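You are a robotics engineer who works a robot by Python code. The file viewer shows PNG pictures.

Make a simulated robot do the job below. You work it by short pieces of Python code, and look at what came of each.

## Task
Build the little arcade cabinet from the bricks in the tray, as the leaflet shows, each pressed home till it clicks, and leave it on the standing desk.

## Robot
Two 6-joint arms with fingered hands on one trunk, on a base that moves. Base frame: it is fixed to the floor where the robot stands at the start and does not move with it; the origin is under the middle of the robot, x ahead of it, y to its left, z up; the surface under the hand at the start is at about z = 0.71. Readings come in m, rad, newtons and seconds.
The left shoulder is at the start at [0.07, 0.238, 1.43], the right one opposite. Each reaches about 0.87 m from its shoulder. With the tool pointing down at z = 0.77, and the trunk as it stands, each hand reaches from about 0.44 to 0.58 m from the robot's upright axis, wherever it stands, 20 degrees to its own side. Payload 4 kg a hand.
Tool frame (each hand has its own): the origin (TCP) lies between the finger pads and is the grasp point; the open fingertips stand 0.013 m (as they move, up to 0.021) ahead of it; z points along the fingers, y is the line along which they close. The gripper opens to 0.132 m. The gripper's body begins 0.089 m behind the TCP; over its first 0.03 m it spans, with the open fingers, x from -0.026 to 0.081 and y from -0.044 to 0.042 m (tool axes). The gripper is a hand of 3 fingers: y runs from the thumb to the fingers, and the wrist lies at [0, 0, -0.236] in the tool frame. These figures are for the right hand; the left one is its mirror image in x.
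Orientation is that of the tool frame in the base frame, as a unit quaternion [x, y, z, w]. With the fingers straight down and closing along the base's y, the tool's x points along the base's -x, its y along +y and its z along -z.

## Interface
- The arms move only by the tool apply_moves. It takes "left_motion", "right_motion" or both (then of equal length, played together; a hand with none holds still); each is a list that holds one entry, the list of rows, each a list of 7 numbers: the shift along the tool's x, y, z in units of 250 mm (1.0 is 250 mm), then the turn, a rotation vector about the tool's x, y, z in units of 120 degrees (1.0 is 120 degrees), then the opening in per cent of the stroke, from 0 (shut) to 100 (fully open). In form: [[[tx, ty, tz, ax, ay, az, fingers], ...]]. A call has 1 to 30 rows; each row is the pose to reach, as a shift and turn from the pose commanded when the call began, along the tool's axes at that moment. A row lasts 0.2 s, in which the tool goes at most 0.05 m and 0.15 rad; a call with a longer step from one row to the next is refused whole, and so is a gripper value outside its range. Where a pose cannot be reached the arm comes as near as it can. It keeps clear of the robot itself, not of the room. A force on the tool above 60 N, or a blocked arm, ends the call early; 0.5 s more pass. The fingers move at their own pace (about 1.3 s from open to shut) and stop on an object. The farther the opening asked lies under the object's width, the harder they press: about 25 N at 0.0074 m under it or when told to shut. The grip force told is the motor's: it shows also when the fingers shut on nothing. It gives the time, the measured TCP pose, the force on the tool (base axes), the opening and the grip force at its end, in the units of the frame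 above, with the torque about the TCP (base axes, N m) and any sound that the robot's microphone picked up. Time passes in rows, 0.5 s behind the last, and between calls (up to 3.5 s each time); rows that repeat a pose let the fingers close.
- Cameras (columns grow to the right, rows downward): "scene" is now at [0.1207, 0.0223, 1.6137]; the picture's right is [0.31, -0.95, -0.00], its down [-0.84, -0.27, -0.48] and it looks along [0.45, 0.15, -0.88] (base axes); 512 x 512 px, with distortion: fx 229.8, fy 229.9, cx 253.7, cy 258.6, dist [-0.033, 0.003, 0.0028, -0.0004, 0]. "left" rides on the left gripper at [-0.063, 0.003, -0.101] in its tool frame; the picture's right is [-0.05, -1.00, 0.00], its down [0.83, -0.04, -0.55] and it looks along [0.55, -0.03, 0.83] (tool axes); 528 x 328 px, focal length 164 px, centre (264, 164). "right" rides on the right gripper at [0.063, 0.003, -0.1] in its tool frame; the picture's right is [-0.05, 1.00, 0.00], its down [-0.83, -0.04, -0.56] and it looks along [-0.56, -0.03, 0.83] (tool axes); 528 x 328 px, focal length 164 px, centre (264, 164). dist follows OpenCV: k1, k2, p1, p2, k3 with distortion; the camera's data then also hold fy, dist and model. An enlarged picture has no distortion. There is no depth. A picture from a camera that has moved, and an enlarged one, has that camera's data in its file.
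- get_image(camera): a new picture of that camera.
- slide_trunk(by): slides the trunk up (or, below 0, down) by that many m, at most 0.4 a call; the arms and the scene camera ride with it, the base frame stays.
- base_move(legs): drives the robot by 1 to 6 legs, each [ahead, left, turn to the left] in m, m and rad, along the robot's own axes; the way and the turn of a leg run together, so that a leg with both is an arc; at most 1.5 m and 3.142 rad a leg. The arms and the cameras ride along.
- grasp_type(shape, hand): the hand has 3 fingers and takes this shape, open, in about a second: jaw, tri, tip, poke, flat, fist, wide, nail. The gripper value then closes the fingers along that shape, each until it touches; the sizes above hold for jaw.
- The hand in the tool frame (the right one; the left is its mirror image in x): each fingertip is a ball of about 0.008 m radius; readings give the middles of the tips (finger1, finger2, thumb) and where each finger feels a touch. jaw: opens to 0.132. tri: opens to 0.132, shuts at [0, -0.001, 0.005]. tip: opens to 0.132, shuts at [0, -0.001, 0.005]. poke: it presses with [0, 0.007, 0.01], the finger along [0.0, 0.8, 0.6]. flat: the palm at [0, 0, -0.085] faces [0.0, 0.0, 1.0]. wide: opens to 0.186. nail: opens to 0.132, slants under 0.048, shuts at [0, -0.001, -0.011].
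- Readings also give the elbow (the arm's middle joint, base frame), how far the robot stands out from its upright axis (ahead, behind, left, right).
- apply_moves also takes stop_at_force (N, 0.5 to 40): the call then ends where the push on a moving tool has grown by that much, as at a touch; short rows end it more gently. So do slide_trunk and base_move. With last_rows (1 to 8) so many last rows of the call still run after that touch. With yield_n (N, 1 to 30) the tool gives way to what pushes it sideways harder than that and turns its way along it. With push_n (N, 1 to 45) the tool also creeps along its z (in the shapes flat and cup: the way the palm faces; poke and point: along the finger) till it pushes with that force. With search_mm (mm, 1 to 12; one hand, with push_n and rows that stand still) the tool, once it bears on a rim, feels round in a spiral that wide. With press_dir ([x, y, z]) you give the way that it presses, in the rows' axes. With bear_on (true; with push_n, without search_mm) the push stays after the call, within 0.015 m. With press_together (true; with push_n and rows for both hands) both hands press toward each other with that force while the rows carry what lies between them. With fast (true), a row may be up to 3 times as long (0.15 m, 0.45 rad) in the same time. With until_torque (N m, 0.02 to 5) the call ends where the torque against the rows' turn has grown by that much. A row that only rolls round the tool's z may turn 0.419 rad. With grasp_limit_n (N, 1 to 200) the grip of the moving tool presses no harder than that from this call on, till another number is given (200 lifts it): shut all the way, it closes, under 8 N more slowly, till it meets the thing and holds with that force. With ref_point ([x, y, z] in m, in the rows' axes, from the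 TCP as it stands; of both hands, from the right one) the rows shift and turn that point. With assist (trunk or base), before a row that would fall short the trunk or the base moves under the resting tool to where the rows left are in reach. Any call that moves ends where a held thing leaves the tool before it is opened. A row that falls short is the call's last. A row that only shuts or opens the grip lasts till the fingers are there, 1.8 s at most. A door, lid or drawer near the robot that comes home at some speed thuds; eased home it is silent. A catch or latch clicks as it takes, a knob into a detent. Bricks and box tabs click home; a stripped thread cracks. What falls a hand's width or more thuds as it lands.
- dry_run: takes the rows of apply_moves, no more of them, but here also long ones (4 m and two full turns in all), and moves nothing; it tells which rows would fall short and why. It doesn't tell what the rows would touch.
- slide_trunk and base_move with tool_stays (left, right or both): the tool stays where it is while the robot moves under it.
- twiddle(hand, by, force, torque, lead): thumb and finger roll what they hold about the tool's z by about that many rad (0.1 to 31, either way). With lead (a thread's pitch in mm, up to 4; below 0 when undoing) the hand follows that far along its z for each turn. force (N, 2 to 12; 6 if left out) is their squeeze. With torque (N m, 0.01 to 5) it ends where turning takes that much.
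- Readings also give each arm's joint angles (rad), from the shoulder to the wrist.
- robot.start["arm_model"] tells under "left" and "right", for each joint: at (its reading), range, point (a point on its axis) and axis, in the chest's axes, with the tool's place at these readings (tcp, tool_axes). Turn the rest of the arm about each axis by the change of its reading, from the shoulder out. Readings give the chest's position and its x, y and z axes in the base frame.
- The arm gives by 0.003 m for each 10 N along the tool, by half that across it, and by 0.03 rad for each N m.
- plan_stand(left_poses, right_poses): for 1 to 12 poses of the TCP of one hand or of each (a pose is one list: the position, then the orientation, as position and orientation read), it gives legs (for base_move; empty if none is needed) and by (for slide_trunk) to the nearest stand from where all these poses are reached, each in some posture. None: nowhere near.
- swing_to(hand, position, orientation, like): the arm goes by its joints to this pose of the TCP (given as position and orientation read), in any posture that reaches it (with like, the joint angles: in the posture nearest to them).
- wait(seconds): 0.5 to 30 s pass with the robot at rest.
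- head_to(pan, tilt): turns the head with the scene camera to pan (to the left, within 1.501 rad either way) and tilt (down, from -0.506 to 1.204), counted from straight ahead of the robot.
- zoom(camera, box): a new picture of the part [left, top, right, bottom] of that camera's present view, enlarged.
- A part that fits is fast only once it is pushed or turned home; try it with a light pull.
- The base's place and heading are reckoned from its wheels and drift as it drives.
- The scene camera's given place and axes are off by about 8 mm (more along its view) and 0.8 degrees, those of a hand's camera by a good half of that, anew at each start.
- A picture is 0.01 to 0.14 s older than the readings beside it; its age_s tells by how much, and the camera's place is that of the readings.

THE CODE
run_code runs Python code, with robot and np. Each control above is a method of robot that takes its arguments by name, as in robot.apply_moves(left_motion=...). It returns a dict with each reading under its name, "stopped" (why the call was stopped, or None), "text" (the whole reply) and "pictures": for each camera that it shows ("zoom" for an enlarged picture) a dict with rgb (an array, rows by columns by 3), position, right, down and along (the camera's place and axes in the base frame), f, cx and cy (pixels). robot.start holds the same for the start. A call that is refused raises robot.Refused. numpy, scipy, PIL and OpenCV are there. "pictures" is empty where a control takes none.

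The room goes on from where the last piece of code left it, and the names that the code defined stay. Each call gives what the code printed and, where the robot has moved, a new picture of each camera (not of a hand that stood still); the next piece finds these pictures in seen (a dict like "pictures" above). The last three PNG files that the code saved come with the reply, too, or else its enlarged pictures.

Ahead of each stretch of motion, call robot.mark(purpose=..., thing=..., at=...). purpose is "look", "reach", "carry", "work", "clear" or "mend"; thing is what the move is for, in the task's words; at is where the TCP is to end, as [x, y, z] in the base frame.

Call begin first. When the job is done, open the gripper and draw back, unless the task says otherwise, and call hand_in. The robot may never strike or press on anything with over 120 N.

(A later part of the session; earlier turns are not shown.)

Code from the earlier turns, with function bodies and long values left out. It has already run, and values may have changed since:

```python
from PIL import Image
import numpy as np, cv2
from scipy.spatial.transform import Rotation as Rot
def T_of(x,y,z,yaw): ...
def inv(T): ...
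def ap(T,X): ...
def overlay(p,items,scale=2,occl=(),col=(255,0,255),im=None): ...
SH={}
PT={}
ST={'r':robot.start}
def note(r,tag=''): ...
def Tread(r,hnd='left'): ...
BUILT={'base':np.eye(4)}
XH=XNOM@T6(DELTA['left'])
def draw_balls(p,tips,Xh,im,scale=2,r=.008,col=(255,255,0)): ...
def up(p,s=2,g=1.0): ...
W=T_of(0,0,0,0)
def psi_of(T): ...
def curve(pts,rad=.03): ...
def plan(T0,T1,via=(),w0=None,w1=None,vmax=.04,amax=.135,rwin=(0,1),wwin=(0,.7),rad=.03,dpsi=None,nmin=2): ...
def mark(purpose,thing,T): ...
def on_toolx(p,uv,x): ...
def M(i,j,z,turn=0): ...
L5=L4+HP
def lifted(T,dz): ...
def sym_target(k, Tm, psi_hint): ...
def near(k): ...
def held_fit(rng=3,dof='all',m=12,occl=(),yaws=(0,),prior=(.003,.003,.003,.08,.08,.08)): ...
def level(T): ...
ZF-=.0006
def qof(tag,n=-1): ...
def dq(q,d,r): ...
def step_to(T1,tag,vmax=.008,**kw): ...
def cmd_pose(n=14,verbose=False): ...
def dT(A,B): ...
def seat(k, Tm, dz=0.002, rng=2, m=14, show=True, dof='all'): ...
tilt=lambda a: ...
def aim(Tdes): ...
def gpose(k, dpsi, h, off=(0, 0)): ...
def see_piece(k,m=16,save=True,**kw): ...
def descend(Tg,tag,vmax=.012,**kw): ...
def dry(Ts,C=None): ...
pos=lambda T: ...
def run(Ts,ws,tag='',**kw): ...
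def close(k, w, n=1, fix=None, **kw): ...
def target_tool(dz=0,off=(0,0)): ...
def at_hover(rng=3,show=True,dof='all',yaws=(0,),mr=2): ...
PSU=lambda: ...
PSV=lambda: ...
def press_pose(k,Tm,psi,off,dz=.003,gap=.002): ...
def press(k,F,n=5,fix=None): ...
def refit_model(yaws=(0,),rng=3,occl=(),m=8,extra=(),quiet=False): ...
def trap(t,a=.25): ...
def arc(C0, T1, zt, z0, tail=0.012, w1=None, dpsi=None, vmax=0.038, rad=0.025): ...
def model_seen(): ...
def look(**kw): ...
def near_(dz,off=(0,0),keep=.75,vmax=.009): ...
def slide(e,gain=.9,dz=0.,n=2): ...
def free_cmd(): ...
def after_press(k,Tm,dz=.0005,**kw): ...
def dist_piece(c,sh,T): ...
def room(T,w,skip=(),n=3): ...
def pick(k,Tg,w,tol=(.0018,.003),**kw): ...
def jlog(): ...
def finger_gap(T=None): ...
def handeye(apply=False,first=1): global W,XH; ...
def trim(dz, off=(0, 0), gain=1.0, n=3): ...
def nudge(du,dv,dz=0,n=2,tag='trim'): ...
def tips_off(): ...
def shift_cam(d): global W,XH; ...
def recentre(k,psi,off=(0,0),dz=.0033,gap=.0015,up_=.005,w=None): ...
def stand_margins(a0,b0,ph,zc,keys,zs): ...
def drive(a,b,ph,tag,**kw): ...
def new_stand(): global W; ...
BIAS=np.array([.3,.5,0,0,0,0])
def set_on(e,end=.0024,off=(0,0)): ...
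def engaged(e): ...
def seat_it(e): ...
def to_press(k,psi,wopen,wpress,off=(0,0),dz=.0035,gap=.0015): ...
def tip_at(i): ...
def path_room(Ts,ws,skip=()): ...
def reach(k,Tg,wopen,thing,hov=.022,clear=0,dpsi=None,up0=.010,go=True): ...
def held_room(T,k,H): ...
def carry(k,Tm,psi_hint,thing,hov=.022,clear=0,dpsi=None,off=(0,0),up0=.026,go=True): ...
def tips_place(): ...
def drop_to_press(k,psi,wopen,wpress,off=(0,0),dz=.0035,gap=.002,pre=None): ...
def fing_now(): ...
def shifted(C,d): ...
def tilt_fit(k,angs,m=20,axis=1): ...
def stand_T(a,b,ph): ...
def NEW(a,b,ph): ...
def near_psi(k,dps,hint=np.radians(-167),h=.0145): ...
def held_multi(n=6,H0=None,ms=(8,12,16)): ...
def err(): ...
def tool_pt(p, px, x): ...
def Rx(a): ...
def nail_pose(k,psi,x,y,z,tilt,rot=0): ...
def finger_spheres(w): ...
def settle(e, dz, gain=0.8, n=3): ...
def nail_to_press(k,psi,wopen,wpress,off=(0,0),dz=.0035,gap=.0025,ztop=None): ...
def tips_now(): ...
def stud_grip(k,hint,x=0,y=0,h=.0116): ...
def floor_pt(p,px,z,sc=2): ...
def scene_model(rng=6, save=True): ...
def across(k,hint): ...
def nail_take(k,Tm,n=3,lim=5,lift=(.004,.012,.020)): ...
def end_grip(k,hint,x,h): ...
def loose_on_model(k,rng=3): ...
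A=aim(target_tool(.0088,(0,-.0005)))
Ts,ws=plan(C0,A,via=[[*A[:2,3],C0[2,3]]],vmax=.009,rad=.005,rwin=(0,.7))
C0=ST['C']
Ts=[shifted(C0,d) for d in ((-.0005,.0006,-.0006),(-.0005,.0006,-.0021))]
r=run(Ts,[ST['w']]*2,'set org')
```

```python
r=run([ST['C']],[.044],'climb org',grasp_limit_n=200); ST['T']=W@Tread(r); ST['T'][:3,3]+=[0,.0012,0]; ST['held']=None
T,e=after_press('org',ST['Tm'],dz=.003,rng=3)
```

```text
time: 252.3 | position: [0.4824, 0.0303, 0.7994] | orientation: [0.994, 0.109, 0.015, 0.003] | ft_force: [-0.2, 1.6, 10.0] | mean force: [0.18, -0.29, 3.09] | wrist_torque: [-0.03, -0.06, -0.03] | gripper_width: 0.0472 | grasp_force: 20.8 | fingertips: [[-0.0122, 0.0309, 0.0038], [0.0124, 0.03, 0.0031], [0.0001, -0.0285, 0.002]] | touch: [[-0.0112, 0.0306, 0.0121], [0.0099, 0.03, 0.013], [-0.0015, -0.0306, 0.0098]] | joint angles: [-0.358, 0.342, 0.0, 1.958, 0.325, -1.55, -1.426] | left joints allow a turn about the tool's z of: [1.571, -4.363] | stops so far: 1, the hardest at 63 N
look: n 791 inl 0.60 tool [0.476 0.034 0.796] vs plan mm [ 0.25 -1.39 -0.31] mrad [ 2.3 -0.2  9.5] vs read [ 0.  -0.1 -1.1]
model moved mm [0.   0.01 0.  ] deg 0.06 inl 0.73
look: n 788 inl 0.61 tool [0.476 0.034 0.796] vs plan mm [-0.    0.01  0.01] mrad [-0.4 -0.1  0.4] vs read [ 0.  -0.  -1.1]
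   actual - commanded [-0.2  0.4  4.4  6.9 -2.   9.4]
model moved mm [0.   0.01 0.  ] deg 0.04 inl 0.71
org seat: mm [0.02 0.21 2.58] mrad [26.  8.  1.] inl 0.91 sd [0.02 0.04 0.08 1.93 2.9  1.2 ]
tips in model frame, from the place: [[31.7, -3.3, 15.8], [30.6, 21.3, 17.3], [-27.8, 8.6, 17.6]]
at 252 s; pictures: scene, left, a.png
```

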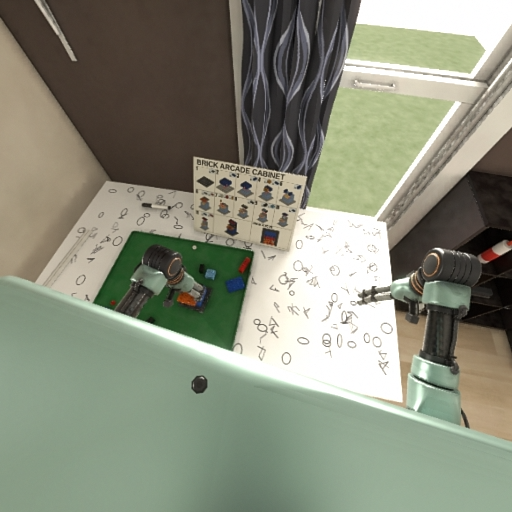

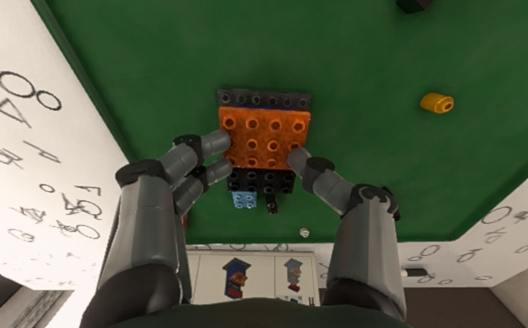

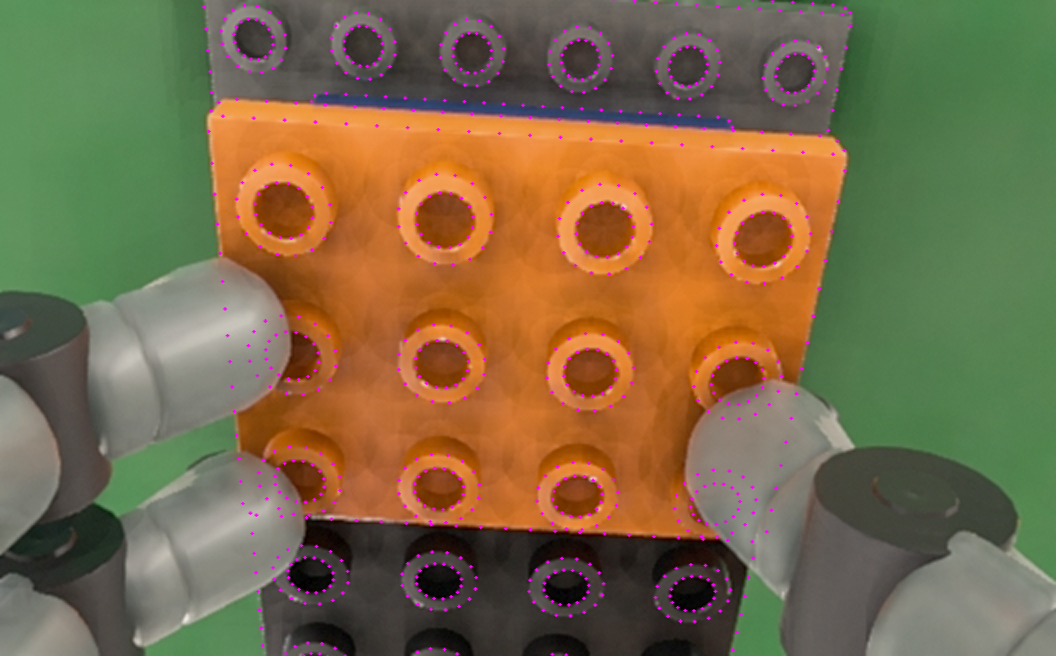

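```python
def Ry(a): T=np.eye(4); T[:3,:3]=Rot.from_rotvec([0,a,0]).as_matrix(); return T
C0=ST['C']; piv=T_of(0,0,.012,0); Ts=[C0@piv@Ry(-a)@inv(piv) for a in (.01,.02,.02,.02,.02,.02)]
r=run(Ts,[ST['w']]*6,'press org',push_n=32); T,e=after_press('org',ST['Tm'])
```

```text
time: 253.8 | position: [0.4821, 0.0273, 0.796] | orientation: [0.994, 0.109, 0.007, 0.002] | ft_force: [-5.3, -0.4, 32.1] | mean force: [-4.58, 0.46, 28.94] | wrist_torque: [0.16, 0.08, 0.02] | gripper_width: 0.0478 | grasp_force: 13.1 | fingertips: [[-0.0122, 0.0301, 0.0043], [0.0116, 0.0293, 0.004], [0.0, -0.0298, 0.0025]] | touch: [[-0.0118, 0.0284, 0.0117], [0.0106, 0.0293, 0.0122], [0.0023, -0.0325, 0.0115]] | joint angles: [-0.337, 0.328, 0.0, 1.93, 0.318, -1.562, -1.44] | left joints allow a turn about the tool's z of: [1.396, -4.363] | heard: click | stops so far: 1, the hardest at 63 N
look: n 780 inl 0.63 tool [0.476 0.033 0.793] vs plan mm [1.12 1.83 0.01] mrad [-1.  -1.8  9.1] vs read [-0.1  1.1  0.2]
model moved mm [0.03 0.03 0.  ] deg 0.04 inl 0.72
look: n 782 inl 0.63 tool [0.476 0.033 0.793] vs plan mm [ 0.05  0.03 -0.01] mrad [-0.4  0.2  0.2] vs read [-0.   1.1  0.2]
   actual - commanded [ 0.7 -0.5 13.2  8.1 -8.7  8.2]
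model moved mm [0.03 0.02 0.  ] deg 0.02 inl 0.72
org seat: mm [-0.05  0.18 -0.27] mrad [ 2.  2. -0.] inl 0.95 sd [0.02 0.04 0.07 1.78 2.6  1.04]
tips in model frame, from the place: [[32.0, -3.1, 12.4], [31.0, 20.7, 13.1], [-28.0, 8.8, 14.0]]
at 254 s; pictures: scene, left, a.png
```

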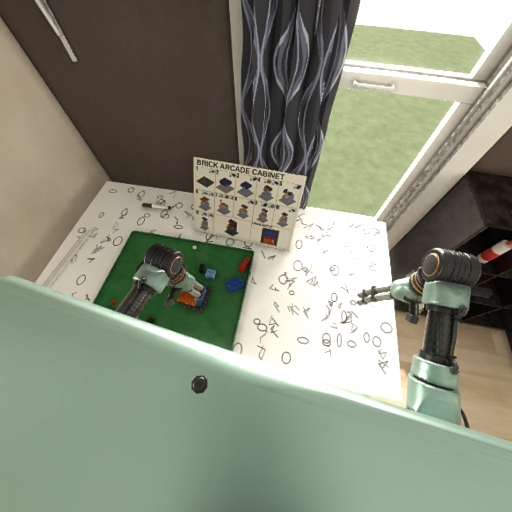

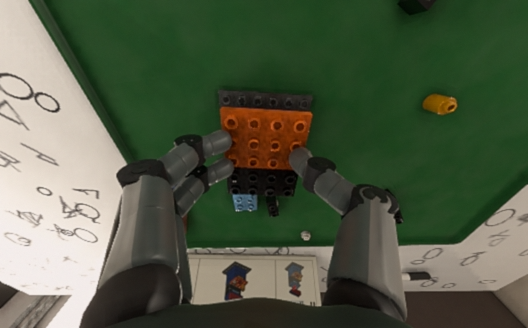

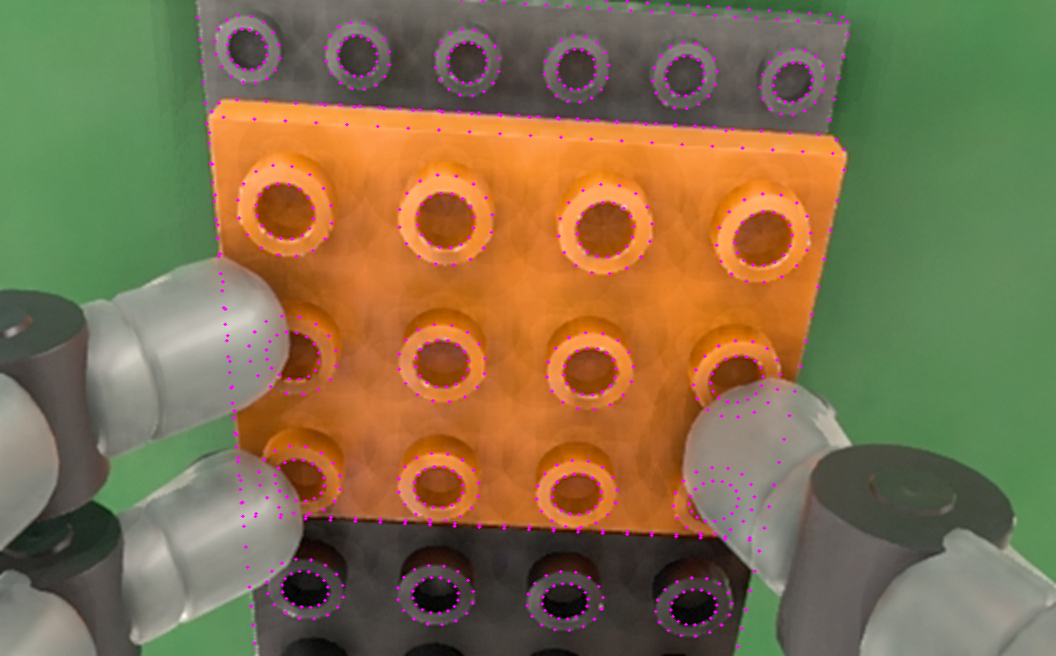

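```python
BUILT['org']=ST['Tm'].copy()
ST['shape']='nail'
for k in ('red','wht'):
    for a in range(-200,-20,20):
        Tg=nail_pose(k,np.radians(a),-.0065,0,-.003,-.01); print(k,a,room(Tg,.028,skip=[k],n=2),dry([lifted(ST['C'],.05),lifted(Tg,.08),Tg])[:60])
ST['shape']='tip'
Image.fromarray(up(seen['left'],1,.75)).save('a.png')
```

```text
red -200 [('slp', np.float64(-9.5)), ('rim', np.float64(19.4))] every row is in reach
red -180 [('slp', np.float64(-9.5)), ('rim', np.float64(14.4))] every row is in reach
red -160 [('slp', np.float64(2.0)), ('rim', np.float64(14.5))] every row is in reach
red -140 [('slp', np.float64(-3.0)), ('rim', np.float64(19.6))] every row is in reach
red -120 [('slp', np.float64(-8.7)), ('rim', np.float64(29.2))] every row is in reach
red -100 [('slp', np.float64(-10.5)), ('rim', np.float64(29.8))] every row is in reach
red -80 [('slp', np.float64(-10.5)), ('rim', np.float64(27.1))] every row is in reach
red -60 [('slp', np.float64(-10.5)), ('rim', np.float64(29.4))] every row is in reach
red -40 [('slp', np.float64(-10.5)), ('rim', np.float64(31.9))] every row is in reach
wht -200 [('rim', np.float64(-2.7)), ('k2', np.float64(32.3))] every row is in reach
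wht -180 [('rim', np.float64(6.7)), ('k2', np.float64(37.0))] every row is in reach
wht -160 [('rim', np.float64(8.1)), ('k2', np.float64(50.6))] every row is in reach
wht -140 [('rim', np.float64(-1.6)), ('kbr', np.float64(59.4))] every row is in reach
wht -120 [('rim', np.float64(-4.8)), ('kbr', np.float64(61.5))] every row is in reach
wht -100 [('rim', np.float64(-8.1)), ('k2', np.float64(64.6))] every row is in reach
wht -80 [('rim', np.float64(-8.5)), ('k2', np.float64(47.7))] every row is in reach
wht -60 [('rim', np.float64(-8.5)), ('k2', np.float64(34.7))] every row is in reach
wht -40 [('rim', np.float64(-8.5)), ('k2', np.float64(31.6))] every row is in reach
at 254 s; pictures: scene, a.png
```

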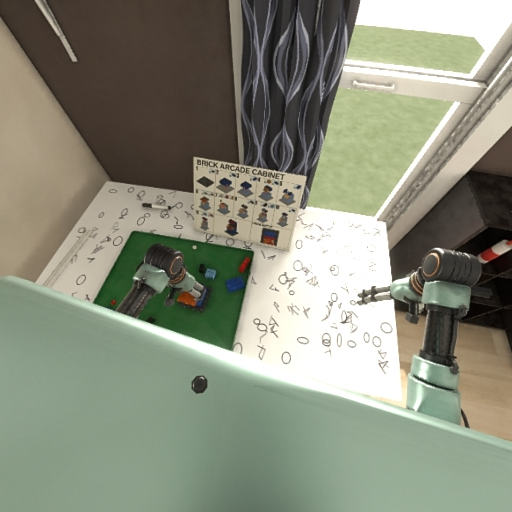

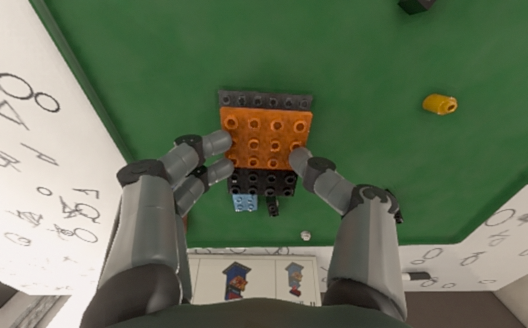

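```python
ST['shape']='nail'
for a in (-175,-168,-162,-155):
    Tg=nail_pose('red',np.radians(a),.0065,0,-.003,-.01); print(a,room(Tg,.028,skip=['red'],n=2))
ST['shape']='tip'
print(SH['slp'])
Image.fromarray(up(seen['left'],1,.75)).save('a.png')
```

```text
-175 [('slp', np.float64(7.0)), ('rim', np.float64(16.8))]
-168 [('slp', np.float64(11.5)), ('rim', np.float64(15.2))]
-162 [('slp', np.float64(13.9)), ('rim', np.float64(14.3))]
-155 [('rim', np.float64(13.8)), ('slp', np.float64(16.0))]
(4, 2, 0.0192, 'slope')
at 254 s; pictures: a.png
```

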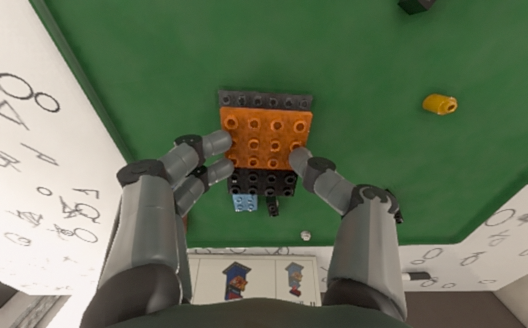

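```python
def unload():
    # rows that take a press off slowly, so that the model is not flicked
    d=ST['D'][2]/1000
    if d<.003: return []
    C0=ST['C']; return [lifted(C0,z) for z in (d*.4,d*.7,d*.9,d+.001,d+.003)]
def reach_shape(k,Tg,shape,wopen,thing,hov=.02,zmid=.058,clear=0,up0=.012,w_first=None,dpsi=None,**kw):
    U=unload(); C0=U[-1] if U else ST['C']; z0=ST['T'][2,3]+up0; ST['D']=BIAS+np.array([-1,1.5,0,0,0,0]); Th=aim(lifted(Tg,hov)); mid=Th.copy(); mid[2,3]=ZF+zmid
    Ts,ws=arc(C0,mid,max(clear,z0+.012),z0,tail=.004,w1=.12 if w_first is None else w_first,dpsi=dpsi)
    far=[(T,w) for T,w in zip(Ts,ws) if np.linalg.norm((T-C0)[:2,3])>.004]; m=min(path_room(*zip(*far)),key=lambda a:a[1]); print('rows',len(U),len(Ts),'least room',m,room(lifted(mid,-.007),.132,n=1))
    assert m[1]>3
    ST['Tg']=Tg.copy(); ST['thing']=thing; mark('reach',thing,Tg); r=run(U+Ts,[ST['w']]*len(U)+ws,'reach '+k,quiet=True,**kw)
    r=note(robot.grasp_type(shape=shape,hand='left'),shape); ST['w']=.132; ST['shape']=shape
    Ts,ws=plan(mid,Th,w0=wopen,w1=wopen,vmax=.012,nmin=10 if shape=='nail' else 6); return run(Ts,ws,'over '+k)
r=reach_shape('red',nail_pose('red',np.radians(-163),.0065,.0005,-.002,-.01),'nail',.028,'red round plate',hov=.018)
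see_piece('red',m=40); print((tips_now()*1000).round(1)); scene_model()
```

```text
rows 5 13 least room ('org', 16.7) [('rim', np.float64(28.1))]
Traceback (most recent call last):
  File "code187", line 15, in <module>
    r=reach_shape('red',nail_pose('red',np.radians(-163),.0065,.0005,-.002,-.01),'nail',.028,'red round plate',hov=.018)
  File "code187", line 12, in reach_shape
    ST['Tg']=Tg.copy(); ST['thing']=thing; mark('reach',thing,Tg); r=run(U+Ts,[ST['w']]*len(U)+ws,'reach '+k,quiet=True,**kw)
                                                                     ~~~^^^^^^^^^^^^^^^^^^^^^^^^^^^^^^^^^^^^^^^^^^^^^^^^^^^^^
  File "code55", line 4, in run
    assert d.startswith('every row'),d
           ~~~~~~~~~~~~^^^^^^^^^^^^^
AssertionError: left hand would fall short: row 14, 15 (row 14: the arm can't take that pose from this posture; short by 0.022 m and 0.0 rad; another posture of the arm reaches the last pose; with assist the robot looks for a place from which the rows are in reach)
left fingertips at the last pose, as now bent (base frame): [[0.335, 0.257, 0.769], [0.358, 0.265, 0.769], [0.33, 0.318, 0.77]]
at 254 s; pictures: scene
```

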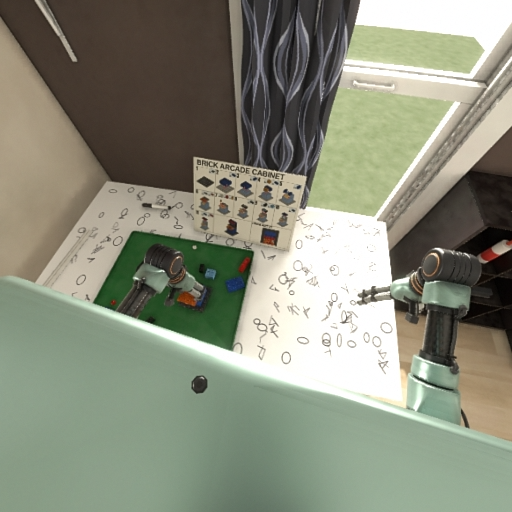

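```python
ST['D']=dT(ST['T'],ST['C'])
def glide(C0,T1,z0,w1=None,dpsi=None,vmax=.038,keep=.085,tail=0):
    # straight up, level until past the model, then sloping to T1
    zt=z0+.012; d=(T1-C0)[:2,3]; L=np.linalg.norm(d); via=[[*C0[:2,3],z0],[*C0[:2,3],zt],[*(C0[:2,3]+d*min(keep/L,.6)),zt]]+([lifted(T1,tail)[:3,3]] if tail else [])
    Cv=curve([C0[:3,3],*via,T1[:3,3]],.025); S=np.linalg.norm(np.diff(Cv,axis=0),axis=1).sum(); tt=np.linspace(0,1,200); t0=float(np.interp(z0-C0[2,3],trap(tt)*S,tt))
    return plan(C0,T1,via=via,w1=w1,rwin=(t0,1),wwin=(t0,t0+.6*(1-t0)),vmax=vmax,rad=.025,dpsi=dpsi)
def reach_shape(k,Tg,shape,wopen,thing,hov=.02,zmid=.055,up0=.012,w_first=.12,dpsi=None,**kw):
    D0=ST['D'].copy(); U=unload(); C0=U[-1] if U else ST['C']; z0=ST['T'][2,3]+up0; ST['D']=BIAS+np.array([-1,1.5,0,0,0,0]); Th=aim(lifted(Tg,hov)); D1=ST['D']; ST['D']=D0; mid=Th.copy(); mid[2,3]=ZF+zmid
    Ts,ws=glide(C0,mid,z0,w1=w_first,dpsi=dpsi)
    far=[(T,w) for T,w in zip(Ts,ws) if np.linalg.norm((T-C0)[:2,3])>.004]; m=min(path_room(*zip(*far)),key=lambda a:a[1]); print('rows',len(U),len(Ts),'least room',m,room(lifted(mid,-.007),.132,n=1))
    assert m[1]>3
    ST['Tg']=Tg.copy(); ST['thing']=thing; mark('reach',thing,Tg); r=run(U+Ts,[ST['w']]*len(U)+ws,'reach '+k,quiet=True,**kw); ST['D']=D1
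    r=note(robot.grasp_type(shape=shape,hand='left'),shape); ST['w']=.132; ST['shape']=shape
    Ts,ws=plan(mid,Th,w0=wopen,w1=wopen,vmax=.012,nmin=10 if shape=='nail' else 6); return run(Ts,ws,'over '+k)
r=reach_shape('red',nail_pose('red',np.radians(-163),.0065,.0005,-.002,-.01),'nail',.028,'red round plate',hov=.018)
see_piece('red',m=40); print((tips_now()*1000).round(1)); scene_model()
```

```text
rows 5 12 least room ('org', 15.3) [('rim', np.float64(25.1))]
time: 263.4 | position: [0.3382, 0.289, 0.7304] | orientation: [0.99, 0.144, 0.001, 0.008] | ft_force: [-0.1, 0.6, -0.8] | wrist_torque: [-0.03, 0.0, 0.02] | gripper_width: 0.029 | grasp_force: 0.0 | fingertips: [[-0.0118, 0.0223, -0.0112], [0.0118, 0.0222, -0.0113], [0.0003, -0.0235, -0.0123]] | joint angles: [-0.51, 0.941, 0.0, 1.258, 1.141, -0.901, -1.817] | left joints allow a turn about the tool's z of: [1.047, -4.712] | stops so far: 1, the hardest at 63 N
look: n 309 inl 0.84 tool [0.329 0.294 0.729] vs plan mm [-0.81  2.35  0.39] mrad [-2.6 -6.1  1.7] vs read [-0.7  2.2  0.9]
   actual - commanded [-0.8  2.4  0.4 -2.6 -6.1  1.7]
red moved mm [-0.01 -0.02  0.  ] deg 0.00 inl 0.79
   in tool mm [-6.6  -0.36 16.35]
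[[-11.5  21.6 -10.5]
 [ 12.2  22.5 -10.4]
 [  0.7 -22.7 -10.9]]
scene: model moved mm [0.2 1.7] deg -1.0 inl 0.73
at 263 s; pictures: scene, left, a.png, s.png
```

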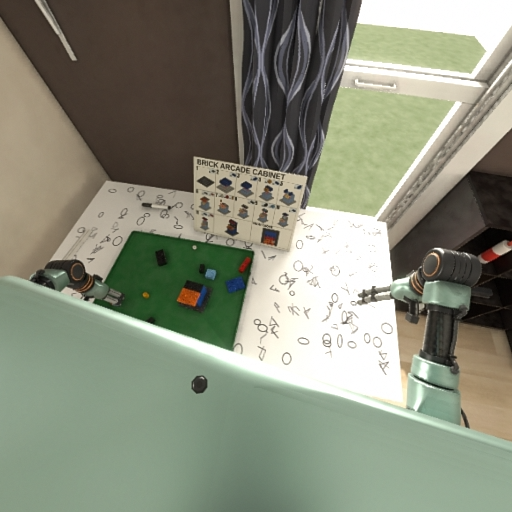

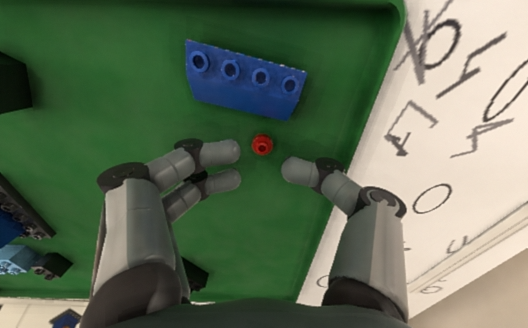

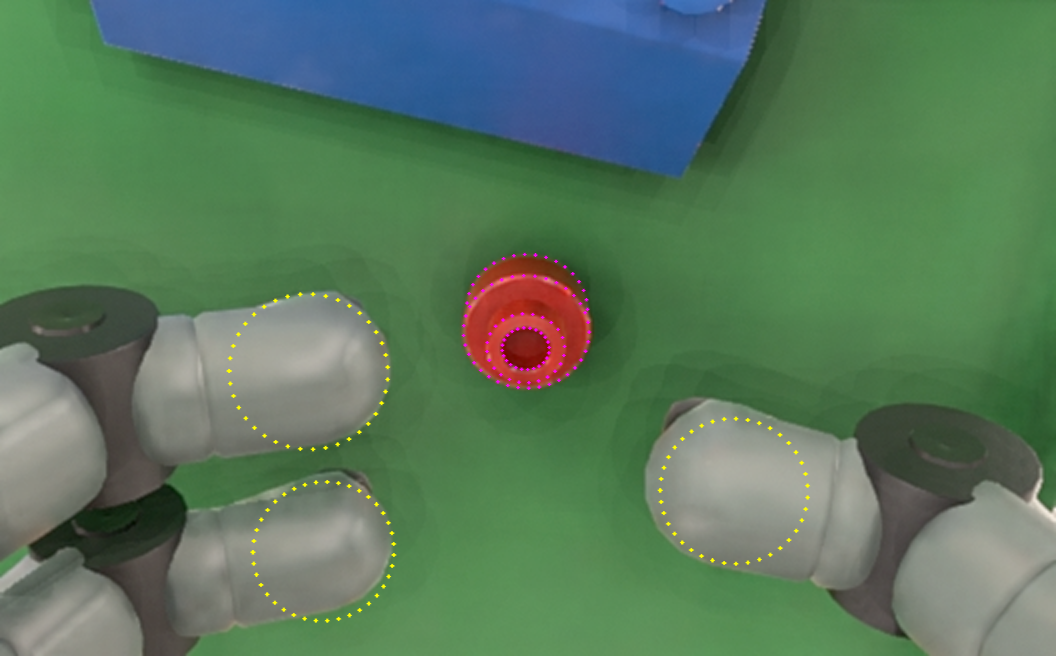

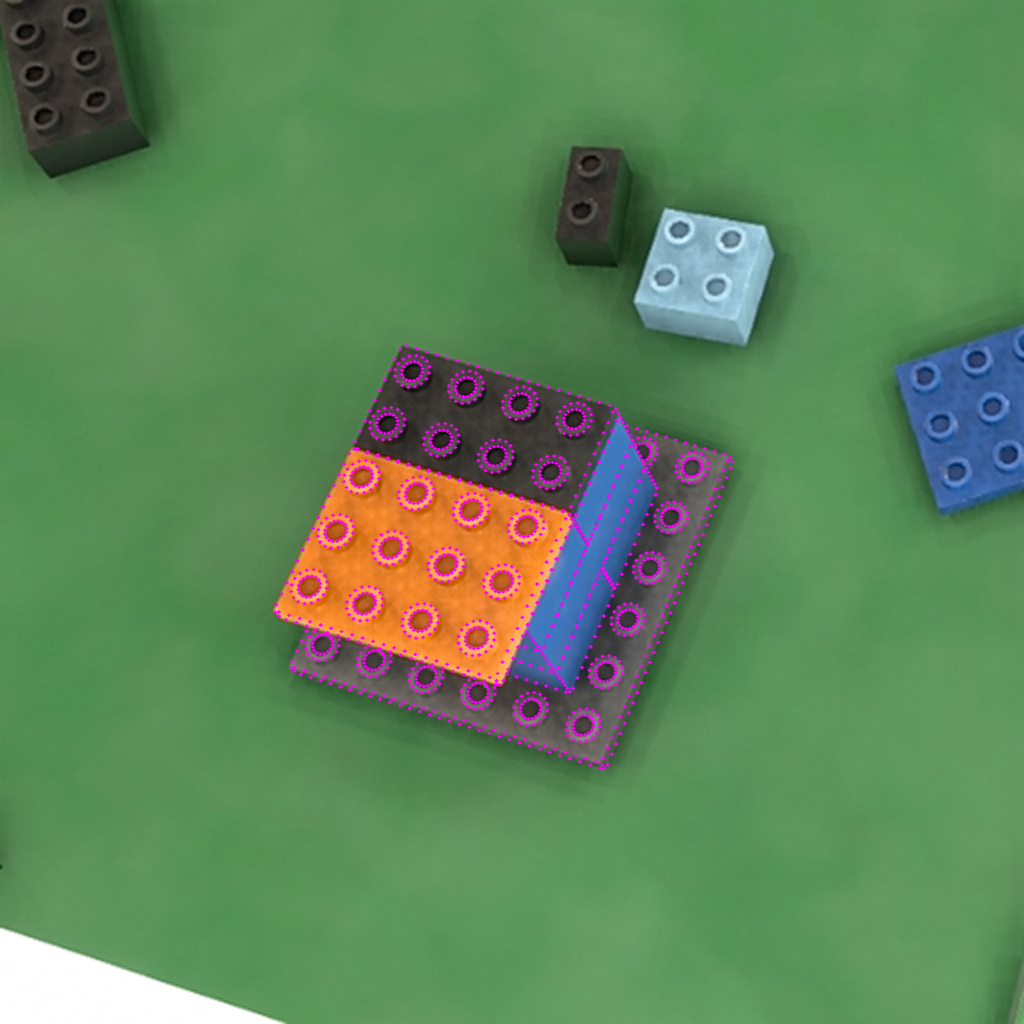

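```python
Tg=nail_pose('red',np.radians(-163),.0063,.0004,-.0018,-.01); r=descend(Tg,'down nail',vmax=.008); see_piece('red',m=30)
print((ap(inv(PT['red'])@ST['T'],np.array(r['left_fingertips']))[:,2]*1000).round(1))
```

```text
time: 264.6 | position: [0.3385, 0.2883, 0.7124] | orientation: [0.99, 0.144, -0.001, 0.004] | ft_force: [-0.8, -0.1, 0.0] | wrist_torque: [-0.01, 0.0, -0.01] | gripper_width: 0.029 | grasp_force: 0.0 | fingertips: [[-0.0118, 0.0223, -0.0112], [0.0118, 0.0222, -0.0113], [0.0003, -0.0235, -0.0123]] | touch: [-, [0.0145, 0.0168, -0.0031], -] | joint angles: [-0.435, 0.869, 0.0, 1.178, 1.079, -0.915, -1.868] | left joints allow a turn about the tool's z of: [1.047, -4.887] | stops so far: 1, the hardest at 63 N
look: n 289 inl 0.89 tool [0.33  0.294 0.71 ] vs plan mm [ 0.61  2.49 -0.27] mrad [-2.1 -8.8  3.6] vs read [-0.8  2.2 -0.4]
   actual - commanded [ 0.6  2.5 -0.3 -2.1 -8.8  3.6]
red moved mm [-0.05  0.02  0.  ] deg 0.00 inl 0.93
   in tool mm [-7.73 -0.7  -2.49]
[8.9 9.1 9.6]
at 265 s; pictures: scene, left, a.png
```

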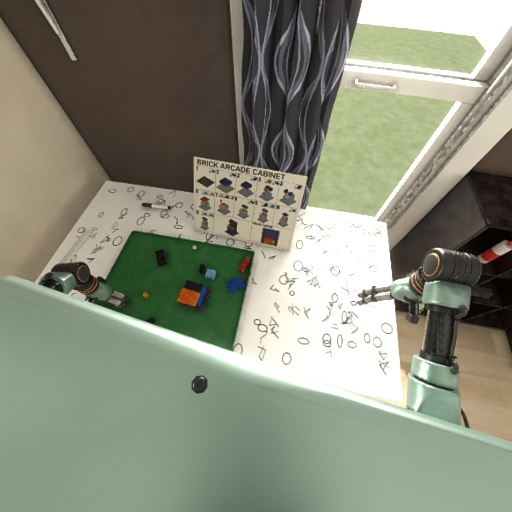

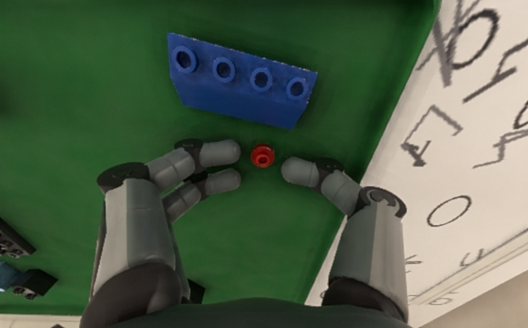

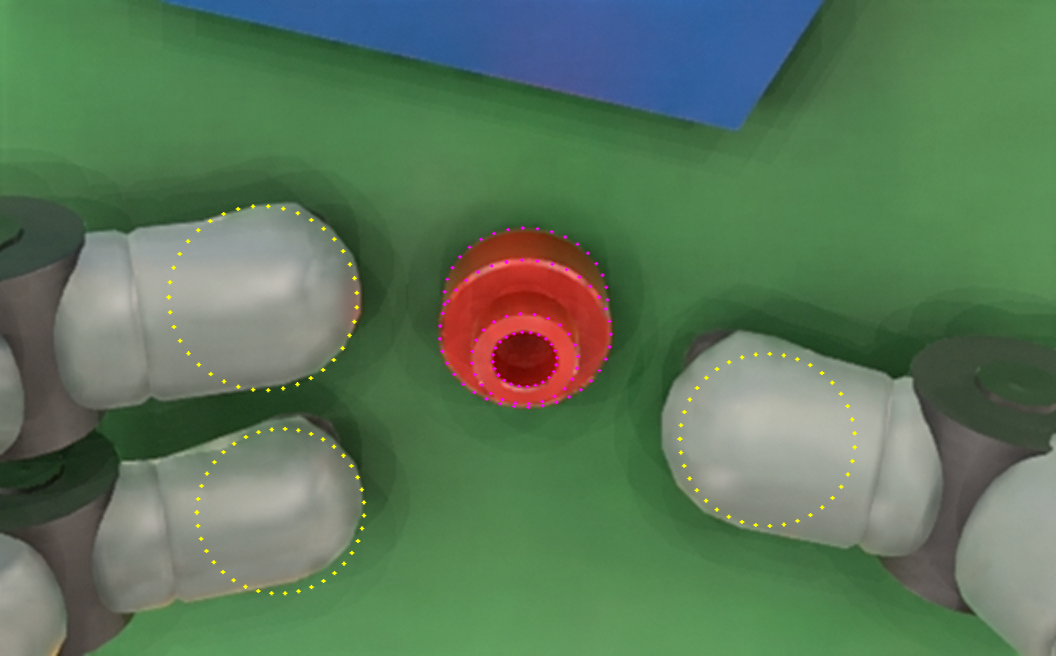

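```python
C1=ST['C']@T_of(-.0016,-.0004,0,0); r=run([C1]*3,[ST['w']]*3,'nails down',push_n=2.5); see_piece('red',m=30)
```

```text
time: 265.4 | position: [0.3371, 0.2888, 0.7122] | orientation: [0.99, 0.144, 0.0, 0.004] | ft_force: [0.7, 0.5, 1.3] | mean force: [0.58, 0.05, 1.76] | wrist_torque: [-0.02, 0.02, 0.0] | gripper_width: 0.029 | grasp_force: 0.1 | fingertips: [[-0.0118, 0.0223, -0.0112], [0.0118, 0.0222, -0.0113], [0.0003, -0.0235, -0.0123]] | touch: [[-0.0112, 0.0168, -0.0035], [0.012, 0.0173, -0.003], [0.0002, -0.0232, -0.0033]] | joint angles: [-0.438, 0.871, 0.0, 1.178, 1.08, -0.911, -1.868] | left joints allow a turn about the tool's z of: [1.047, -4.887] | stops so far: 1, the hardest at 63 N
look: n 291 inl 0.89 tool [0.329 0.294 0.71 ] vs plan mm [-0.23  1.97  0.57] mrad [ 1.  -3.9  3.1] vs read [-1.1  1.7  0.5]
   actual - commanded [ 0.1  1.8  2.1  2.2 -8.8  5.6]
red moved mm [-0.04  0.01  0.  ] deg 0.00 inl 0.89
   in tool mm [-6.25 -0.6  -2.58]
at 265 s; pictures: scene, a.png
```

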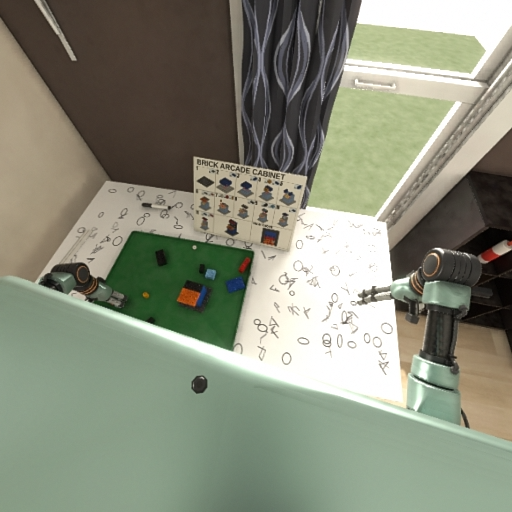

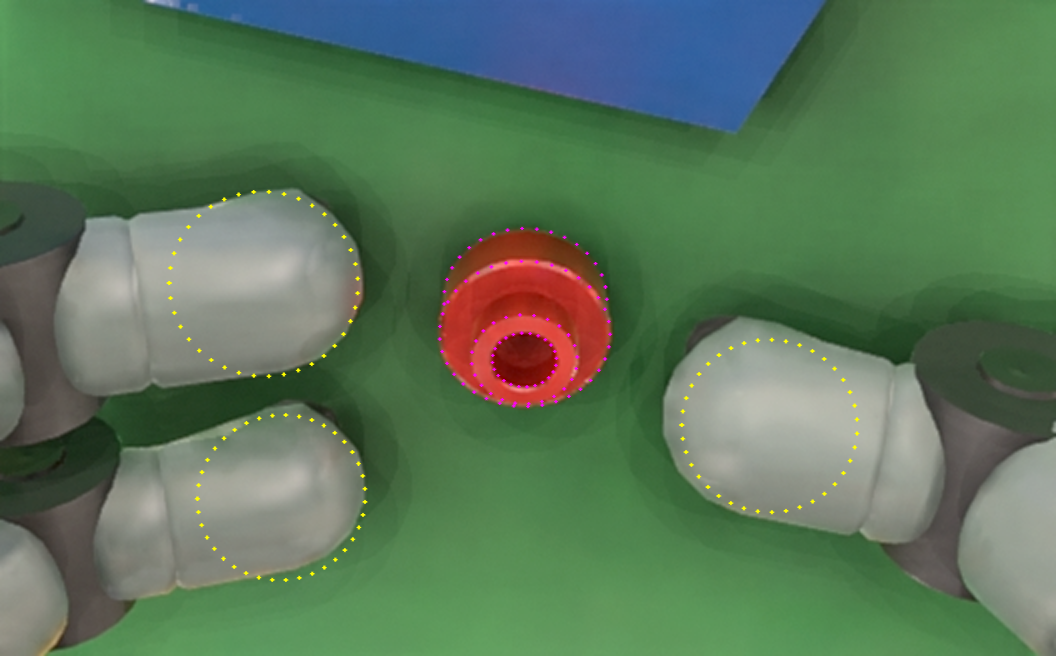

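```python
r=close('red',0.,n=3,push_n=3,grasp_limit_n=3.5); print((np.array(r['left_fingertips'])-ST['H'][:3,3])*1000)
```

```text
time: 266.5 | position: [0.3364, 0.2895, 0.7118] | orientation: [0.989, 0.145, 0.0, 0.003] | ft_force: [0.0, 0.2, 4.6] | mean force: [-0.39, 0.26, 2.48] | wrist_torque: [0.01, 0.03, 0.01] | gripper_width: 0.0092 | grasp_force: 0.0 | fingertips: [[-0.0118, 0.0118, -0.0107], [0.0113, 0.0088, -0.0106], [-0.0006, -0.016, -0.0119]] | touch: [[-0.0092, 0.0052, -0.0044], -, [-0.0019, -0.0124, -0.0065]] | joint angles: [-0.436, 0.869, 0.0, 1.176, 1.079, -0.911, -1.868] | left joints allow a turn about the tool's z of: [1.047, -4.887] | stops so far: 1, the hardest at 63 N
look: n 187 inl 0.98 tool [0.328 0.294 0.71 ] vs plan mm [-0.57  0.33 -0.38] mrad [-2.6  4.3  0.9] vs read [-1.   1.5  0.3]
   actual - commanded [-1.1  1.4  1.9 -2.6 -1.   4.9]
held red in tool mm [-6.14 -2.06 -3.38] change [-0.33 -1.95 -0.45] mrad [-4. -9. -0.] up [0.008 0.007] inl 0.87 sd [ 0.05  0.33  0.5  10.4  12.15]
[[ -5.66   13.861  -7.319]
 [ 17.44   10.861  -7.219]
 [  5.54  -13.939  -8.519]]
at 267 s; pictures: scene, left, a.png
```

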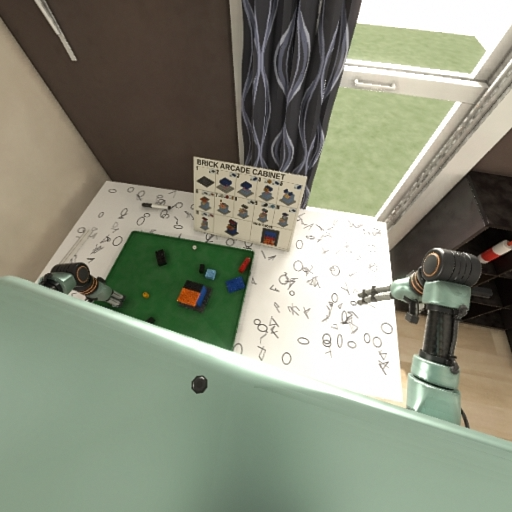

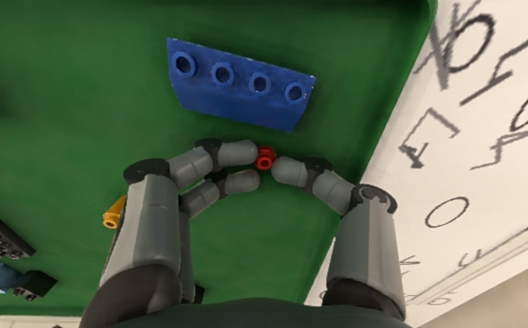

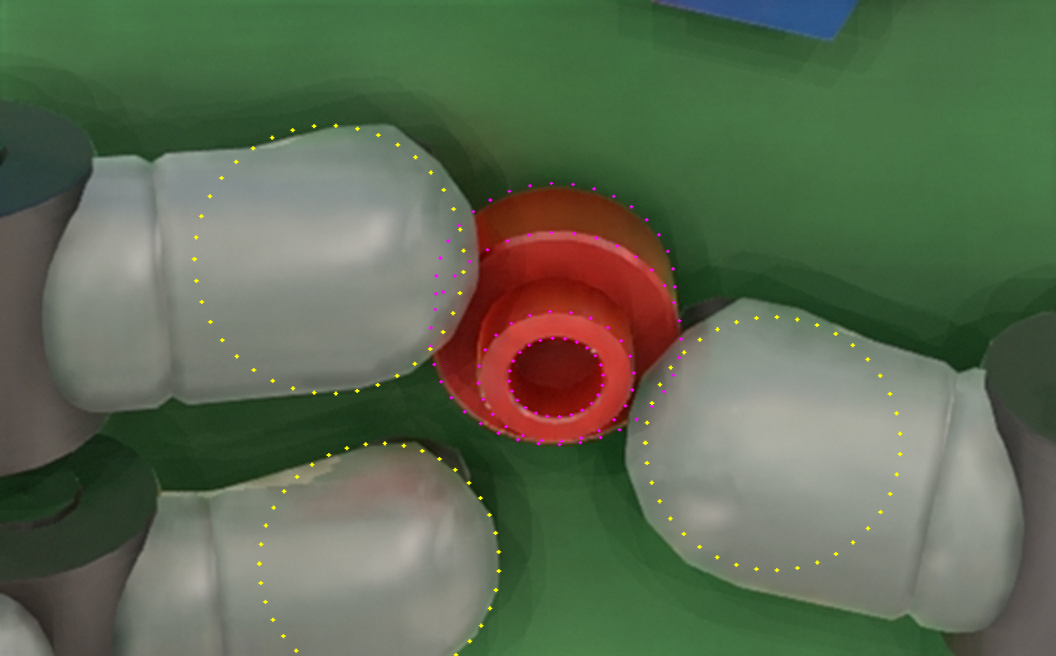

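```python
def lift_check(k,Tm,lift=(0,.004,.012)):
    C0=ST['C']; Ts=[lifted(C0,z) for z in lift]
    mark('carry',ST['thing'],PT['base']@Tm); r=run(Ts,[ST['w']]*len(Ts),'lift '+k); f=look(log=False); T,inf,p=held_fit(rng=3,m=16)
    print(((np.array(r['left_fingertips'])-ST['H'][:3,3])*1000).round(1),'height',round(T[2,3]-ZF,4))
    Image.fromarray(draw_balls(p,np.array(ST['r']['left_fingertips']),XH,overlay(p,[(SH[k],T)],im=up(p,2,.75)))).save('a.png'); return r
r=lift_check('red',M(3,0,L5))
```

```text
time: 267.6 | position: [0.3354, 0.2887, 0.7226] | orientation: [0.989, 0.145, 0.0, 0.003] | ft_force: [-0.5, 0.7, -0.4] | wrist_torque: [0.0, 0.02, 0.0] | gripper_width: 0.0066 | grasp_force: 3.4 | fingertips: [[-0.0118, 0.0106, -0.0097], [0.0128, 0.0066, -0.0122], [-0.0006, -0.016, -0.0119]] | touch: [[-0.0082, 0.0053, -0.0054], -, [-0.0032, -0.0088, -0.0083]] | joint angles: [-0.487, 0.911, 0.0, 1.232, 1.107, -0.902, -1.829] | left joints allow a turn about the tool's z of: [1.047, -4.712] | stops so far: 1, the hardest at 63 N
look: n 202 inl 0.96 tool [0.326 0.294 0.72 ] vs plan mm [-2.77  1.63  0.49] mrad [0.3 2.5 4. ] vs read [-1.5  1.6 -0.6]
   actual - commanded [-2.8  1.6  0.5  0.3  2.5  4. ]
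held red in tool mm [-6.05 -1.53 -3.24] change [0.09 0.53 0.14] mrad [ 6. 15.  0.] up [-0.002 -0.007] inl 0.87 sd [ 0.06  0.34  0.5  10.21 13.38]
[[ -5.8  12.1  -6.5]
 [ 18.8   8.1  -9. ]
 [  5.4 -14.5  -8.7]] height 0.0109
at 268 s; pictures: scene, left, a.png
```

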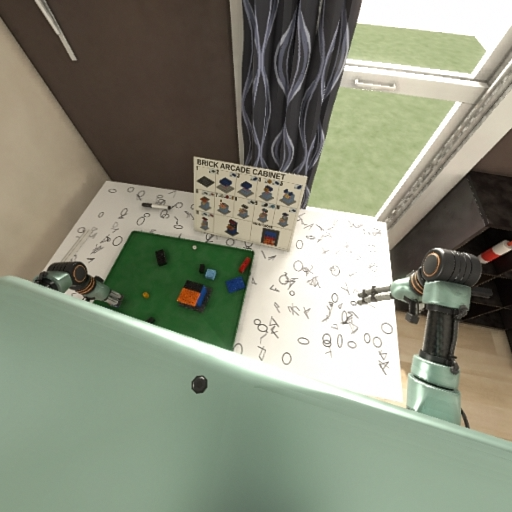

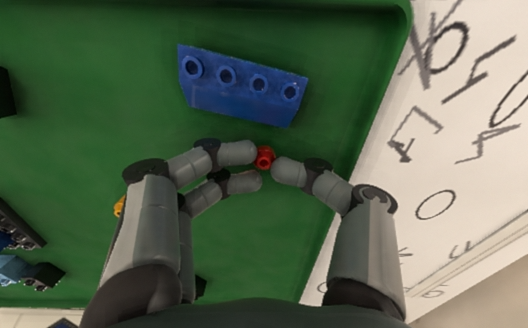

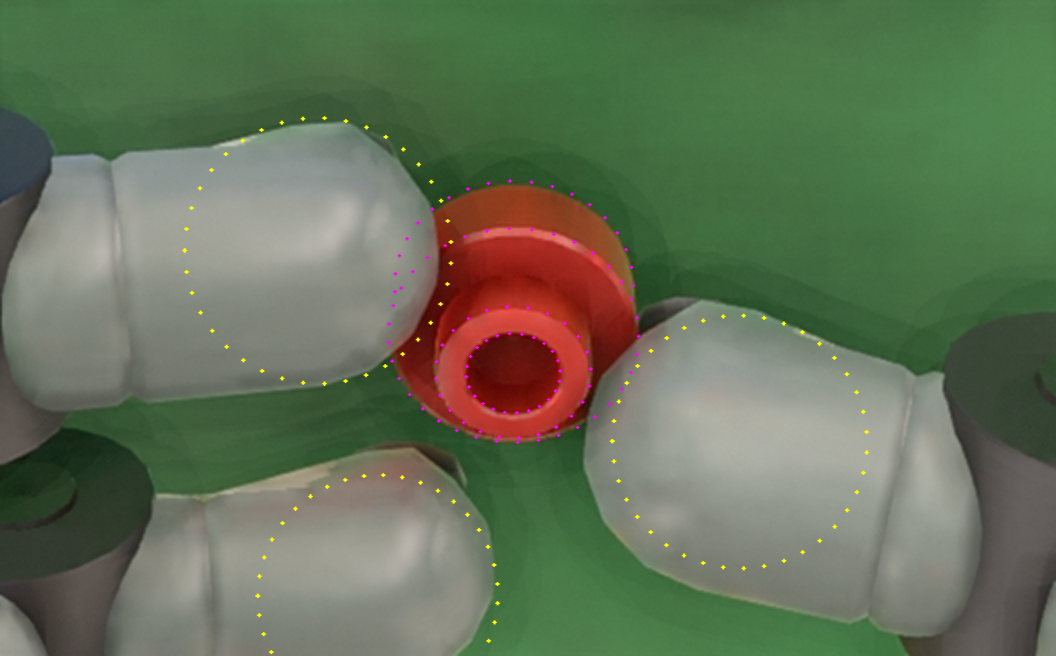

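```python
def carry(k,Tm,psi_hint,thing,hov=.022,clear=0,dpsi=None,off=(0,0),up0=.026,go=True,keep=.10):
    ST['Tm']=sym_target(k,Tm,psi_hint); C0=ST['C']; D0=ST['D'].copy(); ST['D']=BIAS+np.array([-1.3,1.2,.3,0,0,0]); Th=aim(target_tool(hov,off)); z0=ST['T'][2,3]+up0
    zt=max(clear,Th[2,3]+.012); d=(C0-Th)[:2,3]; L=np.linalg.norm(d)
    via=[[*C0[:2,3],z0],[*C0[:2,3],z0+.012]]+([[*(Th[:2,3]+d*keep/L),zt]] if L>keep+.04 else [[*C0[:2,3],zt]])+[[*Th[:2,3],zt],lifted(Th,.008)[:3,3]]
    Cv=curve([C0[:3,3],*via,Th[:3,3]],.025); S=np.linalg.norm(np.diff(Cv,axis=0),axis=1).sum(); tt=np.linspace(0,1,200); ss=trap(tt)*S
    Ts,ws=plan(C0,Th,via=via,rwin=(float(np.interp(z0-C0[2,3],ss,tt)),float(np.interp(S-.004,ss,tt))),vmax=.036,rad=.025,dpsi=dpsi)
    far=[T for T in Ts if np.linalg.norm((T-C0)[:2,3])>.004]; pr=path_room(far,[ST['r']['left_gripper_width']]*len(far)); hr=[held_room(T,k,ST['H']) for T in far]
    m=min(pr,key=lambda a:a[1]); mh=min(hr,key=lambda a:a[1]); print('rows',len(Ts),'least room: fingers',m,'piece',mh,'psi %.0f'%np.degrees(psi_of(Th)))
    dr=dry(Ts)
    if not go or m[1]<3 or mh[1]<2.5 or not dr.startswith('every'): ST['D']=D0; print('NOT MOVED',dr,pr,hr); return None
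    mark('carry',thing,target_tool(0)); return run(Ts,ws,'carry '+k)
r=carry('red',M(3,0,L5),PSU()-np.pi,ST['thing'],hov=.011,up0=.015)
if r: e=at_hover(mr=3); tips_place()
```

```text
rows 13 least room: fingers ('org', 6.0) piece ('org', 6.7) psi -167
time: 270.8 | position: [0.4668, 0.0142, 0.7938] | orientation: [0.994, 0.111, -0.005, 0.005] | ft_force: [-0.4, -0.6, -0.5] | wrist_torque: [0.01, 0.02, -0.02] | gripper_width: 0.0055 | grasp_force: 3.1 | fingertips: [[-0.0114, 0.0096, -0.01], [0.0128, 0.0066, -0.0122], [-0.0006, -0.016, -0.0119]] | touch: [[-0.0068, 0.0052, -0.0042], -, [-0.0028, -0.0108, -0.0059]] | joint angles: [-0.387, 0.293, 0.0, 1.976, 0.281, -1.581, -1.438] | left joints allow a turn about the tool's z of: [1.571, -4.363] | stops so far: 1, the hardest at 63 N
look: n 531 inl 0.40 tool [0.461 0.019 0.791] vs plan mm [-0.11 -0.39  0.41] mrad [ 7.6  9.  -3.5] vs read [-0.3  0.1 -0.5]
model moved mm [-0.12  0.47  0.  ] deg -1.10 inl 0.55
look: n 675 inl 0.62 tool [0.46  0.019 0.792] vs plan mm [-0.73  0.03  0.55] mrad [-1.4 -6.5 -2.3] vs read [-1.   0.1  0. ]
   actual - commanded [-0.8 -0.4  1.   6.2  2.5 -5.8]
held red in tool mm [-4.96 -2.14  0.3 ] change [ 1.09 -0.61  3.54] mrad [-13.  14.   0.] up [-0.014  0.004] inl 0.80 sd [ 0.07  0.4   0.62 10.98 16.22]
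model moved mm [-0.02  0.09  0.  ] deg -0.00 inl 0.70
piece vs target (u,v,z): mm [2.78 0.98 8.13] mrad [13. -7. 13.]
tips from the place [[14.5, -5.2, 18.5], [11.2, 19.0, 20.5], [-11.2, 5.3, 20.2]]
at 271 s; pictures: scene, left, a.png
```

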